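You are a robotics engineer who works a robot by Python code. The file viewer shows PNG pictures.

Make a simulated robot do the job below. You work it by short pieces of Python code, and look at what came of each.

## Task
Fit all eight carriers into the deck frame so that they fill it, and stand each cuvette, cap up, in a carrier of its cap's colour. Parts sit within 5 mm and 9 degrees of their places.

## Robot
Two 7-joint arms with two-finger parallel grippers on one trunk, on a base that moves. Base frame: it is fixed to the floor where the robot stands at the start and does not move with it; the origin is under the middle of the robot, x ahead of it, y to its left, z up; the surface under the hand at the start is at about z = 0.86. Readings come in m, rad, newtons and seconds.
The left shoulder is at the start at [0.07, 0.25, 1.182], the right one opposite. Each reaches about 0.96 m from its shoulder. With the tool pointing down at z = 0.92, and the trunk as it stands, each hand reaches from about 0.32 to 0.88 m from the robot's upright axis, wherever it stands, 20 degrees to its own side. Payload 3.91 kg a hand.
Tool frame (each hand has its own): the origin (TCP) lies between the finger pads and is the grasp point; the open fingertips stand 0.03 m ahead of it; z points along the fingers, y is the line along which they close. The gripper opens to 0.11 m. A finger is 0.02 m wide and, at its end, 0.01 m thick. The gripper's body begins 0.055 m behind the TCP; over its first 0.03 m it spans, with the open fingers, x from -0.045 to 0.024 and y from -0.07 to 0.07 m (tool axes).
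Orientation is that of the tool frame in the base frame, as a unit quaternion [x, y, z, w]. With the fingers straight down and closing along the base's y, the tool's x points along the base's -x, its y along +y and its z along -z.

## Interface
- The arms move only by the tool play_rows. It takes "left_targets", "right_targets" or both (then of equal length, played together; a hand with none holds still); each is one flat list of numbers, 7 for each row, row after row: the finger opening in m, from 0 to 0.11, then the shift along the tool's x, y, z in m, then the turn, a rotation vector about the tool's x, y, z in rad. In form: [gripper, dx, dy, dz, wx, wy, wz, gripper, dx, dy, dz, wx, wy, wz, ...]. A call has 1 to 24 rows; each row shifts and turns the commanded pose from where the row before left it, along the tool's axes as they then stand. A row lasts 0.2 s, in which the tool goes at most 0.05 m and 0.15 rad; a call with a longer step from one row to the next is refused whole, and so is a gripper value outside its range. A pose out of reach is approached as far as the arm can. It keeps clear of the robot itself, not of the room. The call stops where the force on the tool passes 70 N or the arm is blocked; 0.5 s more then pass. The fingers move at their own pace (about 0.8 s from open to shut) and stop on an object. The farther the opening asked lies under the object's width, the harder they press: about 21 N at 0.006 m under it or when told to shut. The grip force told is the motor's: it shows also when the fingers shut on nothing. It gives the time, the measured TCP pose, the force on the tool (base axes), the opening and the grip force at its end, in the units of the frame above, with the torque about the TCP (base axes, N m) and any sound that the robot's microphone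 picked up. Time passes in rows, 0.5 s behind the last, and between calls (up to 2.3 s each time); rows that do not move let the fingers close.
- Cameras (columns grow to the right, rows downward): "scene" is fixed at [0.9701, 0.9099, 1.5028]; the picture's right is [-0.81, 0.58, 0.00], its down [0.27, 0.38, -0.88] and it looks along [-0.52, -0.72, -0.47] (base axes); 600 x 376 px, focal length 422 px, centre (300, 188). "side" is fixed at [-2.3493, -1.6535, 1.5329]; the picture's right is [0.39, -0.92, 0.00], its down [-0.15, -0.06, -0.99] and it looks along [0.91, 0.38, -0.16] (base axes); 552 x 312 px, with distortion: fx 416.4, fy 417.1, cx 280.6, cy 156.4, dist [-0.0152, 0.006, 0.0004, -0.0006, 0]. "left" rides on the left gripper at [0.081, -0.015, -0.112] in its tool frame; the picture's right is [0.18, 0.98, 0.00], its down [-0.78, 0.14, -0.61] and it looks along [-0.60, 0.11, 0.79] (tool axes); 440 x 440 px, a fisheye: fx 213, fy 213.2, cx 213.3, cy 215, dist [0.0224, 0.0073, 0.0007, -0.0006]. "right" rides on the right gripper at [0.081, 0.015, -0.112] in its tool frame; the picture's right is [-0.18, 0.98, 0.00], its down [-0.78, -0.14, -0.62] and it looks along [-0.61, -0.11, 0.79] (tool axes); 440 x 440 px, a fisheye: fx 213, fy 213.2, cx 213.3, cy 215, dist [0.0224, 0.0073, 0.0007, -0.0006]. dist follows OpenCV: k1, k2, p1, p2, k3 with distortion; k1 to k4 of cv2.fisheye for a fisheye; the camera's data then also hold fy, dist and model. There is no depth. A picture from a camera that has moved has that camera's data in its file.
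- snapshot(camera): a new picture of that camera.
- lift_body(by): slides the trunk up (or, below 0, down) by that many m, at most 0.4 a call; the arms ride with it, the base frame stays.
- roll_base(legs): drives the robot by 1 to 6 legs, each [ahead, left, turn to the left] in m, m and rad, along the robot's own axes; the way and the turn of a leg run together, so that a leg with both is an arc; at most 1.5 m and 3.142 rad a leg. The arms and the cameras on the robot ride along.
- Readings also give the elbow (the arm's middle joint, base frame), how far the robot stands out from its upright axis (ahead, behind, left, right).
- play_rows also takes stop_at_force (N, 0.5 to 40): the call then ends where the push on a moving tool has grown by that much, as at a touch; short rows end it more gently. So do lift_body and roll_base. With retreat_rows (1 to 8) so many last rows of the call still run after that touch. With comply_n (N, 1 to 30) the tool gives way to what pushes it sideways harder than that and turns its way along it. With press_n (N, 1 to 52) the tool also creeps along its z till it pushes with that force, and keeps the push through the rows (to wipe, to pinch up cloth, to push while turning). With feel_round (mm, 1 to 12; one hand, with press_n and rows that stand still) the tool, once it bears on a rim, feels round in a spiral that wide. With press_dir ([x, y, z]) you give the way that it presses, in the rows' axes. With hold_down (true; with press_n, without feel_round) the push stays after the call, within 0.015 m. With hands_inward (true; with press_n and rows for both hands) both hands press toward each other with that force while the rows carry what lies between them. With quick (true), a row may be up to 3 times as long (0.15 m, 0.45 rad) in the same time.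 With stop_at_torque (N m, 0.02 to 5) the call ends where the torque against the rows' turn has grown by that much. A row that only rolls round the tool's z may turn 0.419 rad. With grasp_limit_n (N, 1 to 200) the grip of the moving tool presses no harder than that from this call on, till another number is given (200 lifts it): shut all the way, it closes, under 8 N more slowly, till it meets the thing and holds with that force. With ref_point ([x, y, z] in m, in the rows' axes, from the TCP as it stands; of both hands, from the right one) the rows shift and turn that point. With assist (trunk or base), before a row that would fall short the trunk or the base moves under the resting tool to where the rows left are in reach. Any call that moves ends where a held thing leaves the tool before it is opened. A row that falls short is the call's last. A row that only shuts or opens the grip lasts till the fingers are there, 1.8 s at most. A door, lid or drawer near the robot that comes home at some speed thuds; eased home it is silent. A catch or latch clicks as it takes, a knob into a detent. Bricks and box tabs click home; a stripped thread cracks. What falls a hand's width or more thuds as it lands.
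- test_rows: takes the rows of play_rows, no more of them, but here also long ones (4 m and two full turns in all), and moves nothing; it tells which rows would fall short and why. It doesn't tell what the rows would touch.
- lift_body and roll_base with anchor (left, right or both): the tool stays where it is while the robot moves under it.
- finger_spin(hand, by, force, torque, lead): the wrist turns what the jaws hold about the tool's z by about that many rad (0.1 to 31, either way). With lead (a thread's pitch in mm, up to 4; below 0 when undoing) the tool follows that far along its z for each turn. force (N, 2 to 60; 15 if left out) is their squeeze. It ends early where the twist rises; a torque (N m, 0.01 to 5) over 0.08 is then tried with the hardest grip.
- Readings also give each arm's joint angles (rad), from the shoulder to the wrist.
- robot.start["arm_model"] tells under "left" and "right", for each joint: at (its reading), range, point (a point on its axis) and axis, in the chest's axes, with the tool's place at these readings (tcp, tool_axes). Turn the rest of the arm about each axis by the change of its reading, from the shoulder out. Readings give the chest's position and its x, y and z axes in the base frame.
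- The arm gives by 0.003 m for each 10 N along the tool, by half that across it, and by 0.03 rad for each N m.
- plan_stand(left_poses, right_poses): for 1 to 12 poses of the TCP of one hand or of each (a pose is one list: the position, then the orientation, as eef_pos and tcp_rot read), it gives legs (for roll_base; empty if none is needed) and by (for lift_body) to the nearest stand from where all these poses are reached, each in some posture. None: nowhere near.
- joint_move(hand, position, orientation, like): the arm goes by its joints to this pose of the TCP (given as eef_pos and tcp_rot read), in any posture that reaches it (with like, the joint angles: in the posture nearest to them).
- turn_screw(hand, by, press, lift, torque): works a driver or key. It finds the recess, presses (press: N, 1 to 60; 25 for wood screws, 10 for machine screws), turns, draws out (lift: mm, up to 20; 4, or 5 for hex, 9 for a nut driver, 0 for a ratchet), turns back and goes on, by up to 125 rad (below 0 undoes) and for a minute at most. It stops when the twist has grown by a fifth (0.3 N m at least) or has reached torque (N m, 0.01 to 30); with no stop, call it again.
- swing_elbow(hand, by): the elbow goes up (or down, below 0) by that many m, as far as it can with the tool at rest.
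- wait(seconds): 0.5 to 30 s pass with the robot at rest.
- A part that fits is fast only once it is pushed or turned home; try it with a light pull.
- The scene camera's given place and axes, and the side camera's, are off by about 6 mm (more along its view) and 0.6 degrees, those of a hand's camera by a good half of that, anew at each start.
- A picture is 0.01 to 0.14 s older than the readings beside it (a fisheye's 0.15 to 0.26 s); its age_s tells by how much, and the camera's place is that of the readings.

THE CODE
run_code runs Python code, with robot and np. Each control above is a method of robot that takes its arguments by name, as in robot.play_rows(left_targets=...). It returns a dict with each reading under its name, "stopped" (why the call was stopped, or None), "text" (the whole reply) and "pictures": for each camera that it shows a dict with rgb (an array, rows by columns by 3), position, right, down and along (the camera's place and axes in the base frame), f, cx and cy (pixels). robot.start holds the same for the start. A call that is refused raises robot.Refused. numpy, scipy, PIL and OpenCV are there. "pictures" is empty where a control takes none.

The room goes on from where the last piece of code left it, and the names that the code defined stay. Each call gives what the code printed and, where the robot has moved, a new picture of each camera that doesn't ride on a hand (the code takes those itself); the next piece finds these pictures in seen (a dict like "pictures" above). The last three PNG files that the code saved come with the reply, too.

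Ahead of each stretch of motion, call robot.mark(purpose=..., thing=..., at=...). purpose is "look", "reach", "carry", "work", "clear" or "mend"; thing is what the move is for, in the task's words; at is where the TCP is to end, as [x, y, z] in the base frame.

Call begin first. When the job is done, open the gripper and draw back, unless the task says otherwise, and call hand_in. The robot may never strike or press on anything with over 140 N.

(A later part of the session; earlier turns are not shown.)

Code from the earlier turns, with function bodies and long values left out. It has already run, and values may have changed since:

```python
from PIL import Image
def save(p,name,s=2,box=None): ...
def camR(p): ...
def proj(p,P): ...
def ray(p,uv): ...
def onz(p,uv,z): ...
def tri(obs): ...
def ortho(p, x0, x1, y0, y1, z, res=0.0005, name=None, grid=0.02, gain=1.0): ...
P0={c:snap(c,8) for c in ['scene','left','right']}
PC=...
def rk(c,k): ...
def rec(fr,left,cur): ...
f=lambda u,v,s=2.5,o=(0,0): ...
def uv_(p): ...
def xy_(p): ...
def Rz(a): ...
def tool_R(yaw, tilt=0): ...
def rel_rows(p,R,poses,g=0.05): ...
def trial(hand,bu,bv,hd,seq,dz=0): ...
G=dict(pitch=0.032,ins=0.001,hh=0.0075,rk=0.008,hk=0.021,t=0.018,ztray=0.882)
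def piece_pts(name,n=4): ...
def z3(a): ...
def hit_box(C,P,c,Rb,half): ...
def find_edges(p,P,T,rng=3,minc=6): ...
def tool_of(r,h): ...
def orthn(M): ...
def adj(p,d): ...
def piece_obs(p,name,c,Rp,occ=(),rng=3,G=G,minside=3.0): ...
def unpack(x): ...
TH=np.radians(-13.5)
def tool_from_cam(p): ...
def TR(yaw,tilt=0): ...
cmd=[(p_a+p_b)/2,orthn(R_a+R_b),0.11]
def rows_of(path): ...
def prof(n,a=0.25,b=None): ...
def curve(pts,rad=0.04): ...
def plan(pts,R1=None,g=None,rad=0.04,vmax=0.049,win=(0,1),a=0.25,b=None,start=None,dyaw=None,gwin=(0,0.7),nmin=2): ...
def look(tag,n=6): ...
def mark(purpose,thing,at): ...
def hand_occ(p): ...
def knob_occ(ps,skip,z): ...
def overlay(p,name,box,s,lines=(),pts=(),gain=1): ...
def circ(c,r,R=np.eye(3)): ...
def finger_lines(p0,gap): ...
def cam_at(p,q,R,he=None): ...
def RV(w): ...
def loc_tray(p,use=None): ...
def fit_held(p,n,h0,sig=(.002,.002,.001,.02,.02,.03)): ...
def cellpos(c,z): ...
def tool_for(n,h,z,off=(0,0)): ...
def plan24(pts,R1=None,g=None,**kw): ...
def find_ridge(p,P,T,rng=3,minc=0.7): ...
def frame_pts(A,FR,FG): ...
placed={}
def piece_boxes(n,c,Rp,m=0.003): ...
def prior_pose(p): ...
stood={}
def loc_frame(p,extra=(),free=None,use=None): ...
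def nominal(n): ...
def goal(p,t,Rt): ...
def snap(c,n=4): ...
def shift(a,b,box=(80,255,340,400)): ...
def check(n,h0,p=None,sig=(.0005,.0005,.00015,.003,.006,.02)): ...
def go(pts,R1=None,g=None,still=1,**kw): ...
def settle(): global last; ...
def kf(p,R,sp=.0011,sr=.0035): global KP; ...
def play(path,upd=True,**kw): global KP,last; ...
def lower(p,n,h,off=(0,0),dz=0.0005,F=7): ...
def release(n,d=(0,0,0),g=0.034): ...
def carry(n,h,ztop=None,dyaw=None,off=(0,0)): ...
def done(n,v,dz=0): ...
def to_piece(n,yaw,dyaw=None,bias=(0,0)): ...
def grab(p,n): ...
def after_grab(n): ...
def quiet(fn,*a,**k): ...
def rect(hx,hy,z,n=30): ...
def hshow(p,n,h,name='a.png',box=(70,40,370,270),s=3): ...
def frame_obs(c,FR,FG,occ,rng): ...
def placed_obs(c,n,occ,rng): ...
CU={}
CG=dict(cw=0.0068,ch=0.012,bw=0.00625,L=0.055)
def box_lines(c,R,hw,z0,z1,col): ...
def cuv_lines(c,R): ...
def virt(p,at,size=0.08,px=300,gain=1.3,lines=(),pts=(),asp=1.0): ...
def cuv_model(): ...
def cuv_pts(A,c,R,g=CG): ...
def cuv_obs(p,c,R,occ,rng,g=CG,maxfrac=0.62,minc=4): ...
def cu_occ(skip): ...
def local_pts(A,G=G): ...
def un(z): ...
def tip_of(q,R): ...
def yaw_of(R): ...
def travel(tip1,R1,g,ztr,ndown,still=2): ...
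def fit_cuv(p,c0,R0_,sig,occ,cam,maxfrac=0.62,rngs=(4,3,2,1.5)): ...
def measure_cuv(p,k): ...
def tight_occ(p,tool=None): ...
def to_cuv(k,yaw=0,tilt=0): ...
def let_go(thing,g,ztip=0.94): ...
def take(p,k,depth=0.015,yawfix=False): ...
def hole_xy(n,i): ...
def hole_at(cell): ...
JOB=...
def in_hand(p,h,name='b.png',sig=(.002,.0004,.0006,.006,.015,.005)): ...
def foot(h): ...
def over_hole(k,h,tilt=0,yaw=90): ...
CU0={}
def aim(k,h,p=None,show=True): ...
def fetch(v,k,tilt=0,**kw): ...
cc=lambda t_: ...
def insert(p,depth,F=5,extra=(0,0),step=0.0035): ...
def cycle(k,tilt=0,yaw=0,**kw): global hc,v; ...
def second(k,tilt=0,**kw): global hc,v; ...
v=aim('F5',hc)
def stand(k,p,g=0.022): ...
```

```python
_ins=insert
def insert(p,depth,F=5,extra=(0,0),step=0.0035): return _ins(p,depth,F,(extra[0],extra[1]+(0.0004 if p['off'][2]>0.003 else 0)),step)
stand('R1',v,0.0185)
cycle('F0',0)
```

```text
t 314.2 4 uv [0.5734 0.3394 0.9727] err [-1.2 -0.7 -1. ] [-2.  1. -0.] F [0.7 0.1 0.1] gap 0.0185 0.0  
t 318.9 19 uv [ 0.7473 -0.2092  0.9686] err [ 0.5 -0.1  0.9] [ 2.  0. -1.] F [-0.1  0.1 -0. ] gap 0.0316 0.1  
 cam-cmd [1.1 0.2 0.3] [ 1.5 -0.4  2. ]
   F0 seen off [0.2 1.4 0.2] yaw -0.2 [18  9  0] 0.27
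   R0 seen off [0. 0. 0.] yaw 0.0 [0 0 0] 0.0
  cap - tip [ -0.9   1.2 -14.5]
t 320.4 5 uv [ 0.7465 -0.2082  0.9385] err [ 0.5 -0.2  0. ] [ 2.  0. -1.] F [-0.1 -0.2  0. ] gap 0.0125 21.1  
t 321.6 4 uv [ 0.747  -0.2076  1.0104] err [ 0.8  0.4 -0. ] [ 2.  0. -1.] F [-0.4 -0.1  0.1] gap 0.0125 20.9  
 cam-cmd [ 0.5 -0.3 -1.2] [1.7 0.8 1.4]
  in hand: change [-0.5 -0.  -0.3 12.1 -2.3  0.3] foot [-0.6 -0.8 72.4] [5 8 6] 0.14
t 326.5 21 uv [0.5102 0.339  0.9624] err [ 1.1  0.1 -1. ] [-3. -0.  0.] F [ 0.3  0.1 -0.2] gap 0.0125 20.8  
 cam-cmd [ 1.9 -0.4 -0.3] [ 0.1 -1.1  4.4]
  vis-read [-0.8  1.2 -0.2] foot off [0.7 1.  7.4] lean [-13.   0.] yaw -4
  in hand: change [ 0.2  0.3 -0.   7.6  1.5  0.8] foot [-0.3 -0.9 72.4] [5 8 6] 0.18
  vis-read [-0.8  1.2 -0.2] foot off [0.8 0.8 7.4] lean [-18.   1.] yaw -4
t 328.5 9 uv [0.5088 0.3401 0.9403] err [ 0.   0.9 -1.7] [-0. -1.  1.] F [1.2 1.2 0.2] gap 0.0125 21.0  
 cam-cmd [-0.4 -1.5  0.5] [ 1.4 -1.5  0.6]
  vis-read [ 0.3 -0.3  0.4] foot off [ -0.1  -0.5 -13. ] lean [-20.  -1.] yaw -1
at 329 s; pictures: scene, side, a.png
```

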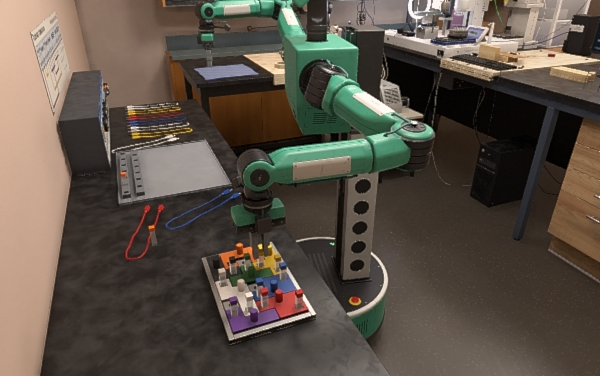

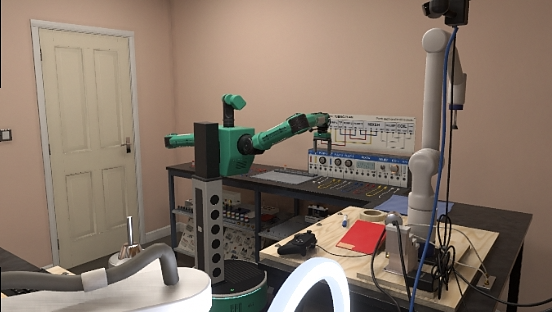

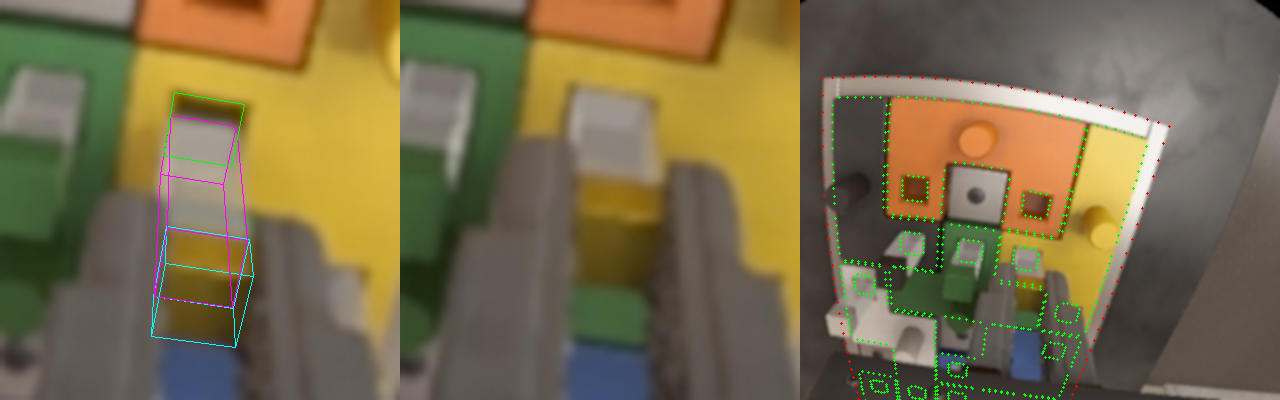

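```python
for n in ('orange','yellow','black','green'): placed[n]=v['placed'][n]
stand('F0',v,0.0185)
cycle('R0',0)
```

```text
t 329.9 4 uv [0.5082 0.3395 0.9735] err [-0.6  0.2 -0.2] [-0.  2.  1.] F [ 0.3 -0.1  0.3] gap 0.0187 0.0  
t 334.7 20 uv [ 0.7889 -0.2368  0.9689] err [0.2 0.3 1.2] [4. 0. 1.] F [ 0.   0.4 -0.1] gap 0.0315 0.0  
 cam-cmd [ 0.4 -0.8  1.1] [5.6 1.1 2.6]
   R0 seen off [-0.2  1.4  0.1] yaw 0.2 [18  8  0] 0.18
  cap - tip [ -0.6   1.7 -15.3]
t 336.6 5 uv [ 0.7868 -0.235   0.9392] err [-1.4  0.2  1.4] [ 0. -4.  1.] F [-0.3 -0.6  0. ] gap 0.0126 21.2  
t 337.9 4 uv [ 0.787  -0.2364  1.0111] err [-0.8 -1.1  0.8] [ 2. -2.  1.] F [0.6 0.6 0.2] gap 0.0126 21.1  
 cam-cmd [0.2 1.1 0.1] [ 2.5 -3.7  3.4]
  in hand: change [-0.3 -0.2 -0.2 17.   8.  -0.2] foot [ 0.1 -1.4 72.5] [5 9 6] 0.21
t 342.9 21 uv [0.5092 0.306  0.9623] err [ 0.5 -1.3 -1.2] [1. 4. 0.] F [-0.2 -0.1 -0.1] gap 0.0126 21.3  
 cam-cmd [ 0.3 -0.4 -1.6] [-0.8  2.9  1.1]
  vis-read [-0.2  0.5  0.4] foot off [-0.5 -0.4  7.1] lean [-18.   8.] yaw 2
  in hand: change [ 0.1  0.3 -0.   7.3 -1.8  0.8] foot [ 0.2 -1.5 72.5] [5 8 6] 0.14
  vis-read [-0.2  0.5  0.4] foot off [-0.4 -0.5  7.1] lean [-23.   7.] yaw 2
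t 344.8 9 uv [0.5087 0.3084 0.9433] err [-0.5 -0.   0.8] [0. 2. 0.] F [0.9 0.  0.6] gap 0.0125 20.9  
 cam-cmd [-0.7 -1.4 -0.4] [-1.5  1.1  0.7]
  vis-read [ 0.5  0.5 -1.1] foot off [  0.1   0.7 -13.4] lean [-25.   8.] yaw -7
at 345 s; pictures: scene, side, a.png
```

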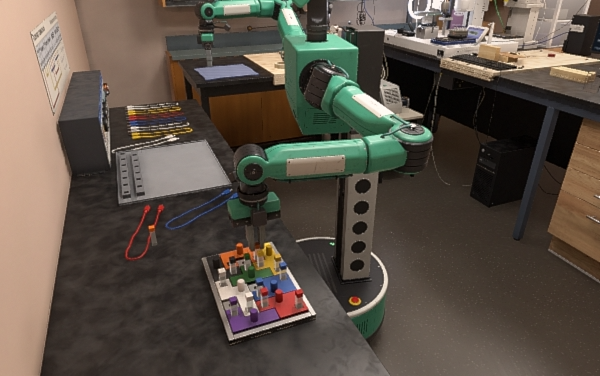

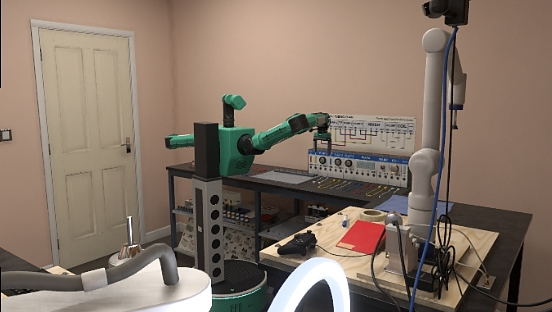

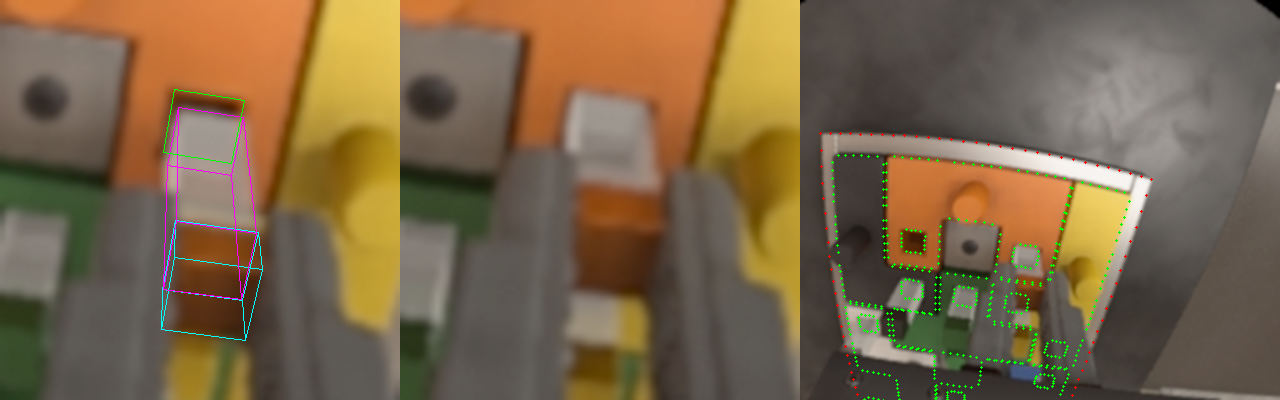

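```python
stand('R0',v,0.0185)
v=to_cuv('L',90,0);save(v,'a.png',1.6)
cam=cam_at(v,v['q'],v['R'])
d,n_,e=fit_cuv(v,v['cap'],Rz(v['cyaw']),[.003,.003,.002,.001,.001,.05],tight_occ(v),cam,1.0);print(uv_(d[:3])*1e3,d[3:],n_,e)
c0=cam_at(P0['left'],*prior_pose(P0['left']));P0['left']['gap']=0.11
d0,n_,e=fit_cuv(P0['left'],CU['L']['p'],Rz(v['cyaw']),[.003,.003,.0002,.001,.001,.01],[],c0,1.0,(2,2,1.5));print(uv_(d0[:3])*1e3,n_,e)
```

```text
t 346.5 4 uv [0.5094 0.3081 0.9734] err [ 0.4 -0.2 -0.3] [-0.  1. -0.] F [0.1 0.6 0.2] gap 0.0187 0.0  
t 349.3 13 uv [0.7331 0.1157 0.9599] err [-0.  -0.8  0.5] [-2. -3.  3.] F [ 0.2 -0.2 -0.6] gap 0.0315 0.1  
 cam-cmd [ 0.6 -2.1  0.2] [-2.7 -0.2  3.2]
   L seen off [-0.8 -0.1  0.2] yaw -4.4 [18  9  0] 0.22
  cap - tip [ -1.3   1.8 -14.3]
[ 0.5593 -1.5476  3.2498] [ 0.0001 -0.0006  0.0244] [18 19  6] 0.22
[ 1.1431 -0.9233  0.0058] [18 20  6] 0.16
at 349 s; pictures: scene, side, c.png, a.png
```

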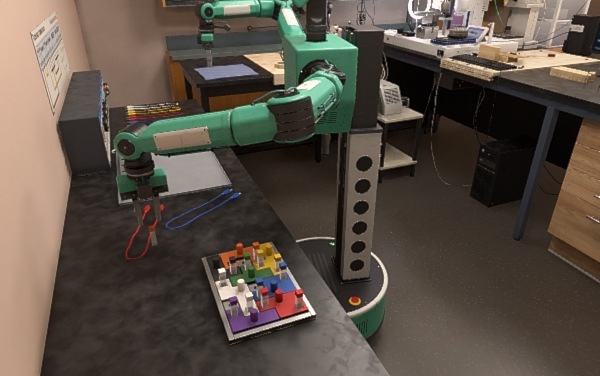

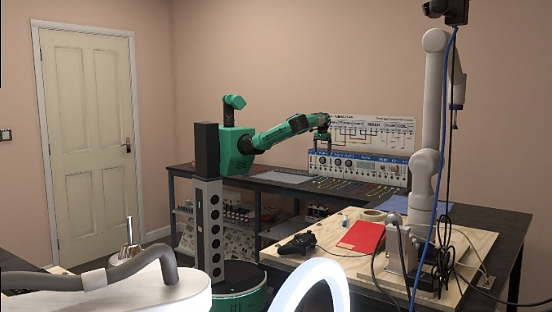

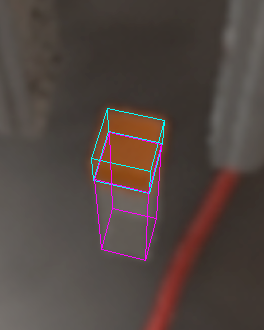

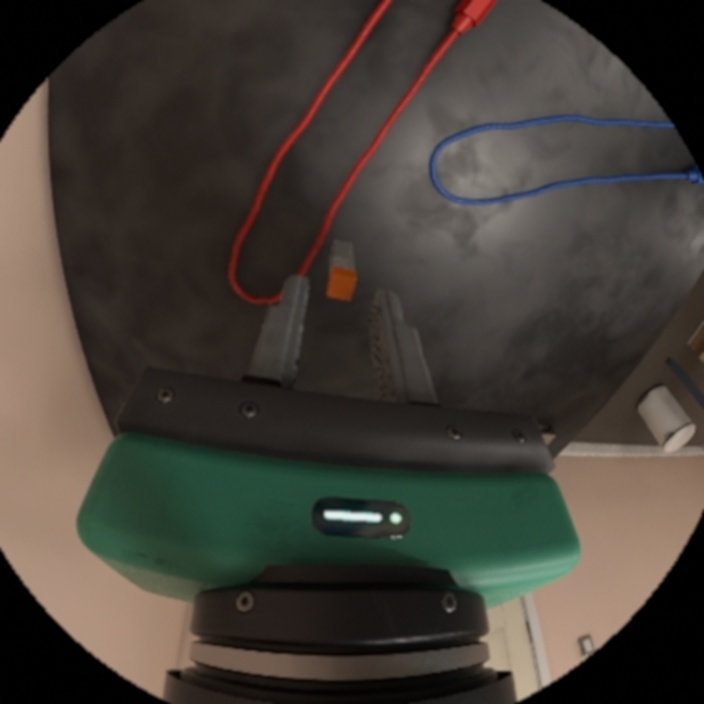

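```python
v['cap']=v['cap']+d[:3]*0.65;v['cyaw']=TH
h0=take(v,'L',yawfix=True);p=look('L lifted');hc=in_hand(p,h0,sig=(.002,.0004,.001,.006,.015,.005))
over_hole('L',hc,0);v=aim('L',hc)
h2=in_hand(v,hc,None,(.0005,.0003,.0002,.01,.01,.005))
```

```text
t 350.8 5 uv [0.732  0.1166 0.9322] err [-0.2 -0.6 -0.3] [-1.  2.  5.] F [ 0.2 -0.1  0. ] gap 0.0125 20.8  
t 352.1 4 uv [0.7326 0.1182 1.005 ] err [0.4 1.1 0.6] [-3.  1.  4.] F [-0.4  0.7  0.3] gap 0.0124 20.3  
 cam-cmd [ 0.1  1.2 -1.3] [-2.  -1.3  3.6]
  in hand: change [ 0.5 -0.2  0.8 11.9 -9.5 -0.2] foot [-0.2 -0.8 73.5] [5 9 6] 0.18
t 355.1 14 uv [0.573  0.308  0.9634] err [-0.2  0.6 -1.1] [-4.  1.  2.] F [-0.2  0.  -0.3] gap 0.0124 21.3  
 cam-cmd [ 1.7  1.4 -0.3] [0.6 0.4 0.5]
  vis-read [-1.5 -1.4  0.1] foot off [-0.8 -0.6  7.8] lean [ -9. -11.] yaw -3
  in hand: change [-0.   0.2 -0.   3.2  7.1  0.6] foot [ 0.2 -0.8 73.4] [5 8 6] 0.13
at 355 s; pictures: scene, side, b.png, a.png
```

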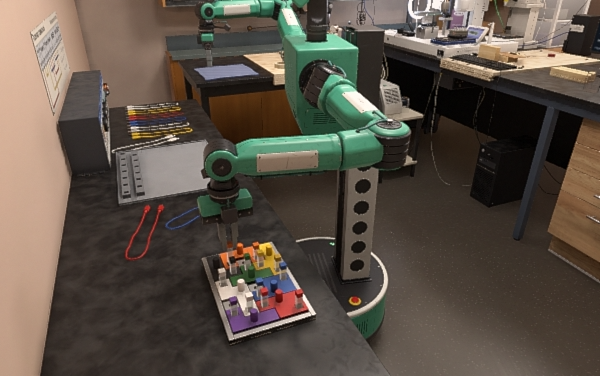

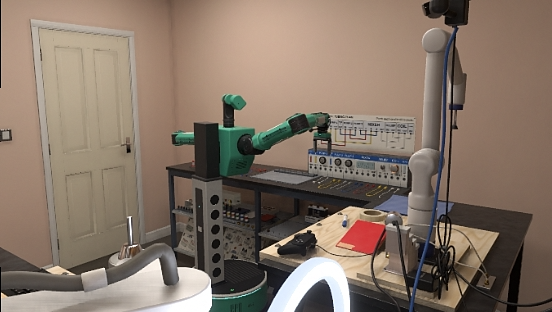

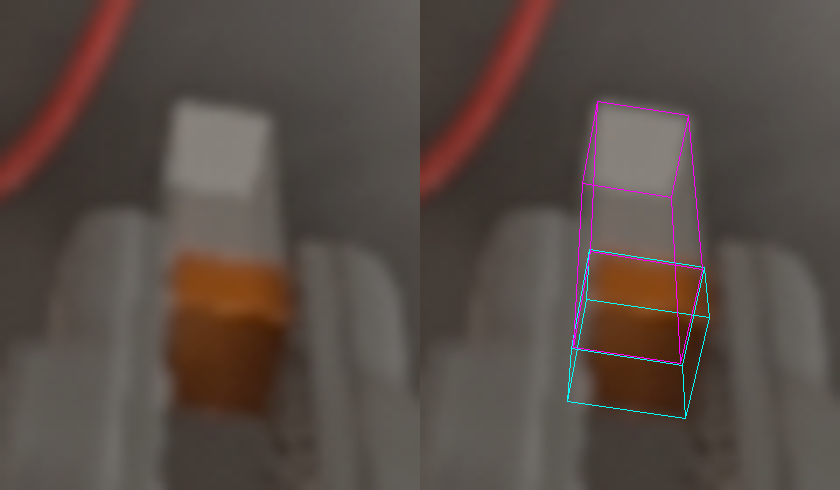

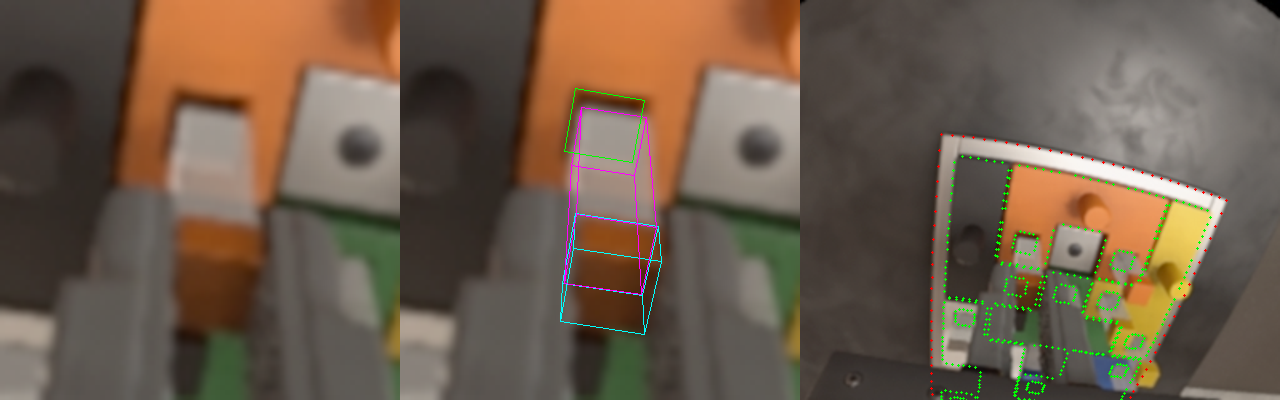

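```python
hc=((hc[0]+2*h2[0])/3,orthn(hc[1]+2*h2[1]));v=aim('L',hc,v,False)
insert(v,0.0134,8,(0,-0.0002))
v=aim('L',hc)
```

```text
vis-read [-1.5 -1.4  0.1] foot off [-0.8 -0.9  7.8] lean [-12.  -6.] yaw -3
t 357.1 9 uv [0.5745 0.31   0.9425] err [ 0.5  1.4 -0.4] [-2.  2.  1.] F [0.2 0.6 0. ] gap 0.0124 20.8  
 cam-cmd [ 1.3  0.1 -0.6] [-2.3  1.6  1.4]
  vis-read [-1.1 -0.7  1. ] foot off [  0.   -0.3 -12.6] lean [-10.  -4.] yaw -10
at 357 s; pictures: scene, side, a.png
```

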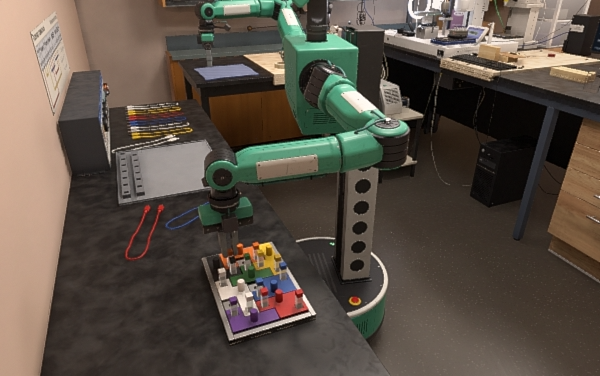

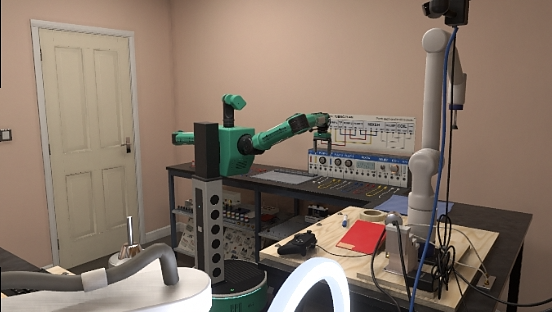

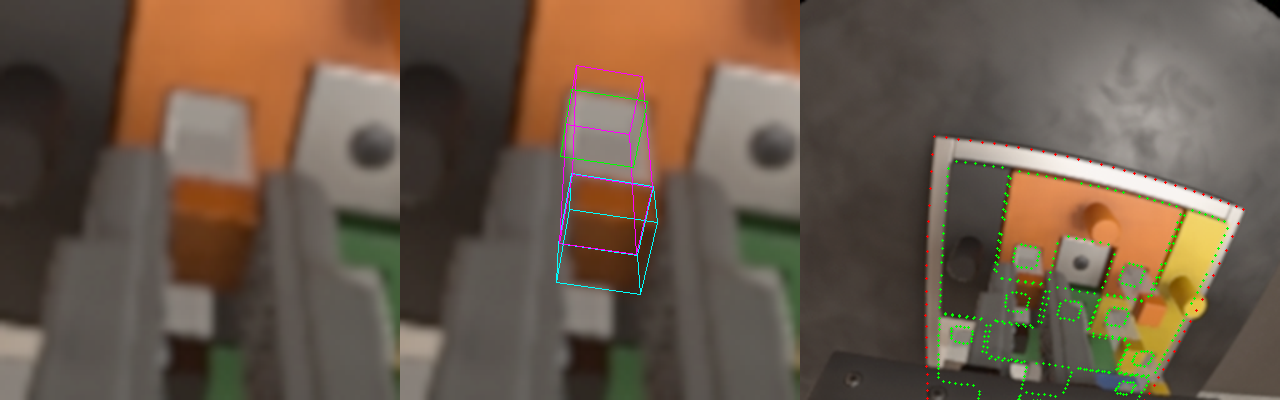

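```python
stood['L']=v['hole'].copy()
end=xy_([0.53,0.40,1.09]);mark('clear','orange-capped cuvette',end)
st0=(cmd[0],cmd[1],0.0185)
pa=plan([cmd[0]+[0,0,0.09],end],None,None,rad=0.04,vmax=0.035,a=0.35,b=0.3,start=st0)
pa=[(q,R,float(np.clip(0.0185+(q[2]-1.0)/0.085*0.0915,0.0185,0.11))) for q,R,_ in pa]
play([st0]+pa+pa[-1:]*3)
v=look('final');loc_frame(v);cam=cam_at(v,v['q'],v['R'])
ln=[]
for k,(n,i) in JOB.items():
    z=v['placed'][n];H=np.r_[z[:2],G['zf']+CG['L']-0.013]+Rz(z[2])@np.r_[np.array(PC[n][1][i])*.032,0]
    occ=tight_occ(v)+[(np.r_[s_[:2],0.903],Rz(TH),np.array([.008,.008,.022])) for m,s_ in stood.items() if m!=k]
    d,n_,e=fit_cuv(v,H,Rz(z[2]),[.002,.002,.0003,.02,.02,.05],occ,cam,0.6,(2,1.5,1.5))
    print(k,CU0[k]['col'],'in',n,'cap off mm',np.round(uv_(d[:3])*1e3,1),'deg',np.round(np.degrees(d[3:]),1),n_,e)
    ln+=box_lines(H,Rz(z[2]),CG['cw'],0,0,'cyan')[:1]
m=proj(cam,rect(.1,.15,0.88));box=tuple(np.r_[m.min(0)-6,m.max(0)+6].astype(int))
Image.fromarray(np.concatenate([overlay(cam,None,box,5,l,[],1.3) for l in ([],ln)],1)).save('a.png')
s_=snap('scene',4);save(s_,'b.png',7,(195,230,330,350))
Image.fromarray(np.concatenate([overlay(p,None,(55,85,255,270),3) for p in (P0['scene'],s_)],1)).save('c.png')
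```

```text
t 360.3 13 uv [0.5319 0.4008 1.0887] err [ 1.9  0.8 -1.3] [ 1.  2. -0.] F [ 0.1 -0.   0.2] gap 0.1098 0.1  
 cam-cmd [ 1.7 -1.6 -2.1] [-0.1  0.6  0.2]
 locF [ 0 36 71] 0.06 d [-0.3 -0.9  0.5] [-0.2  0.2  1.2] vs cmd [ 1.3 -2.  -1.4]
   red(17) 0.5 -1.1 1 | blue(5) 0.3 -1.1 -7 | purple(17) 0.3 0.1 -1 | white(19) 0.4 1.1 5 | yellow(26) -0.1 -0.9 -1 | green(6) -0.8 0.2 -3 | black(24) 0.4 -0.2 1 | orange(18) 0.2 -0.7 0
F3 white in white cap off mm [-0.2  0.2  0. ] deg [-0.7 -1.8  2.2] [16  9  0] 0.3
R3 purple in purple cap off mm [0.4 0.1 0. ] deg [0.6 0.6 3. ] [15 10  0] 0.2
R5 red in red cap off mm [-1.2 -0.1 -0. ] deg [ 0.1 -0.8 -4. ] [18  8  0] 0.16
R2 red in red cap off mm [-0.9 -0.4 -0. ] deg [-0.1  0.   3.7] [18 10  0] 0.16
F2 blue in blue cap off mm [-0.9 -0.2  0.1] deg [-0.8  0.3  1.6] [17 10  0] 0.33
R4 blue in blue cap off mm [-0.3 -0.6  0. ] deg [-0.  -0.3 -0.8] [17 10  0] 0.18
F5 white in white cap off mm [ 1.1  0.6 -0. ] deg [  1.4  -3.5 -11.9] [18  8  0] 0.45
F1 yellow in yellow cap off mm [ 0.5 -0.8  0. ] deg [-1.2  0.3  1.4] [18 10  0] 0.22
F4 green in green cap off mm [-0.4 -1.4 -0. ] deg [ 0.5 -0.5  0.7] [18  3  0] 0.11
R1 black in black cap off mm [-0.5  0.9  0. ] deg [-4.2  0.2  3. ] [15  9  0] 0.11
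F0 yellow in yellow cap off mm [-0.9 -0.5 -0.1] deg [7.2 5.8 0.1] [18  8  0] 0.21
R0 orange in orange cap off mm [-2.1  1.1 -0. ] deg [-0.3  0.9 13.2] [18  6  0] 0.29
L orange in orange cap off mm [ 0.4  1.2 -0. ] deg [-0.4 -0.8  2.4] [18  0  0] 0.28
at 360 s; pictures: scene, side, a.png, b.png, c.png
```

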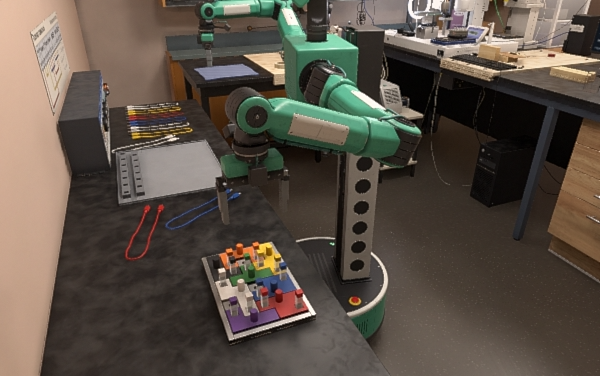

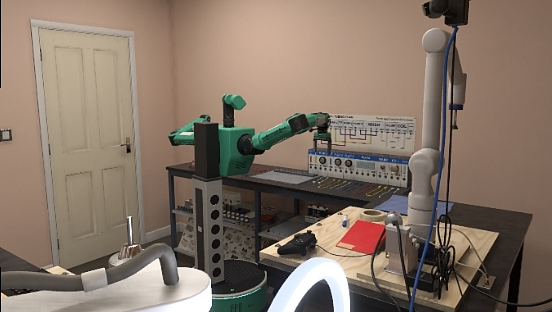

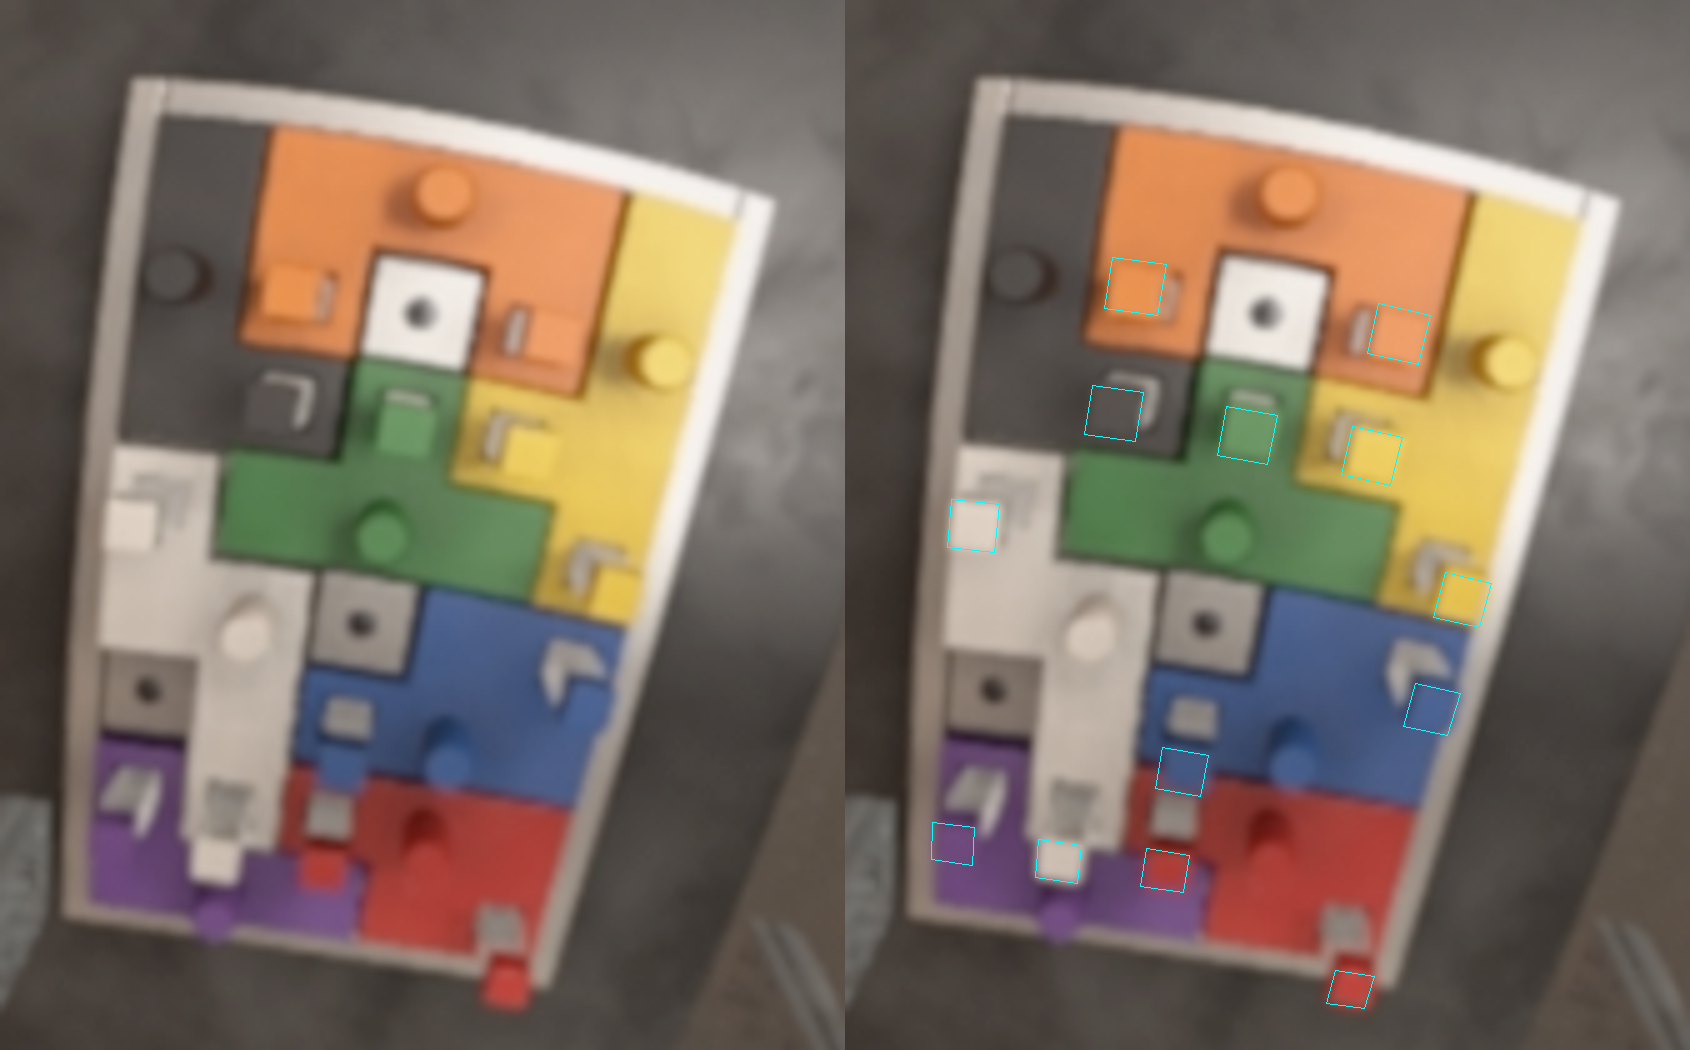

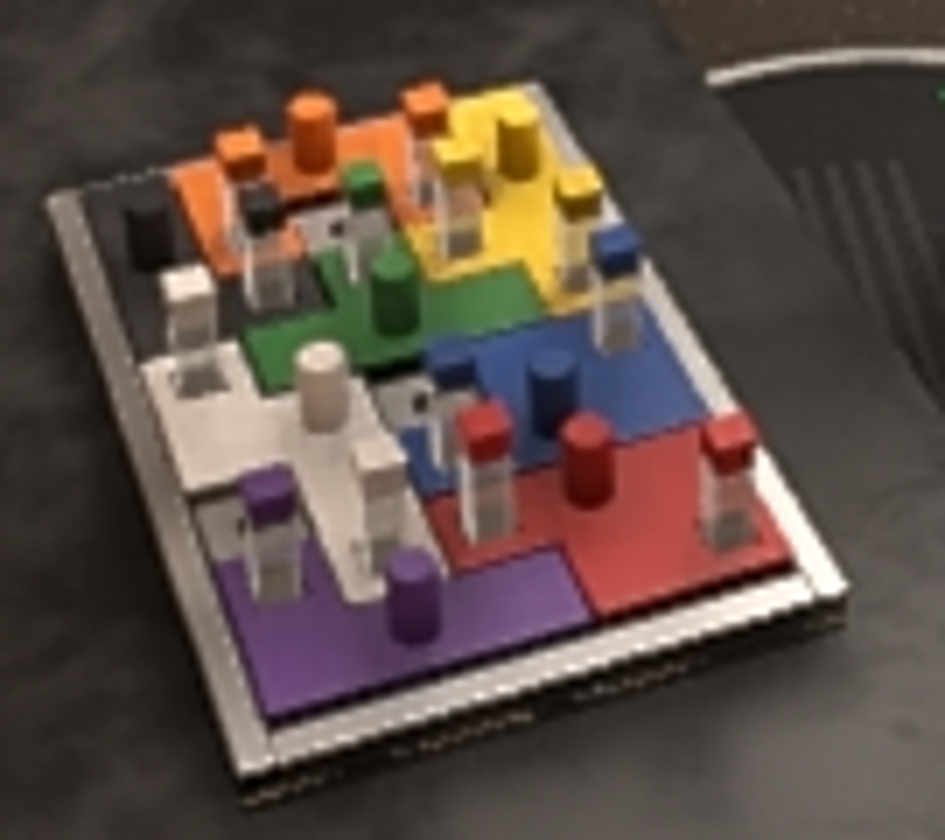

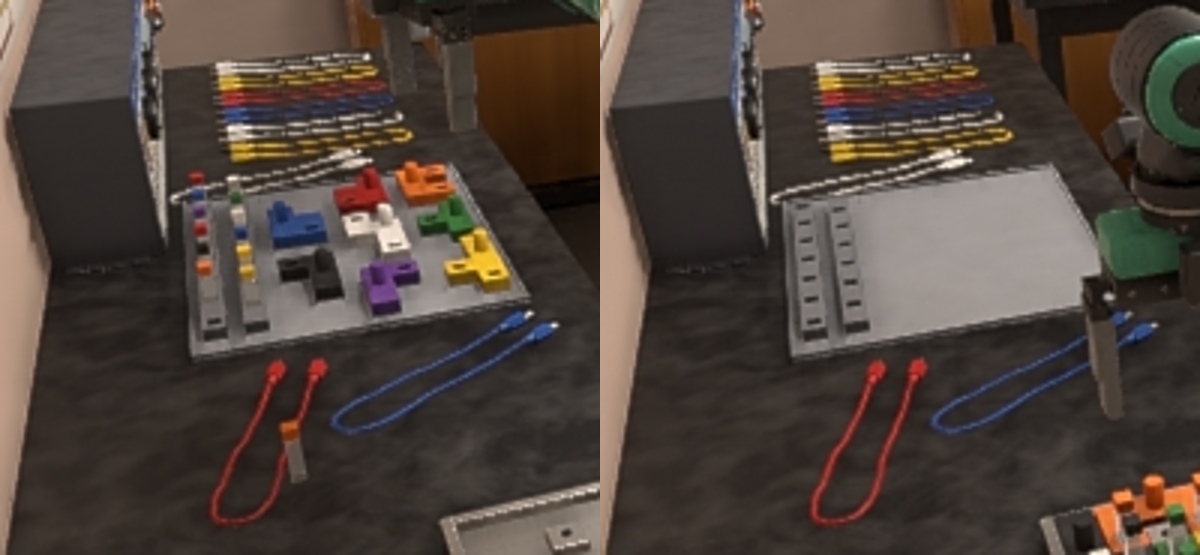

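Request:
hand_in()

```text
Handed in.
```

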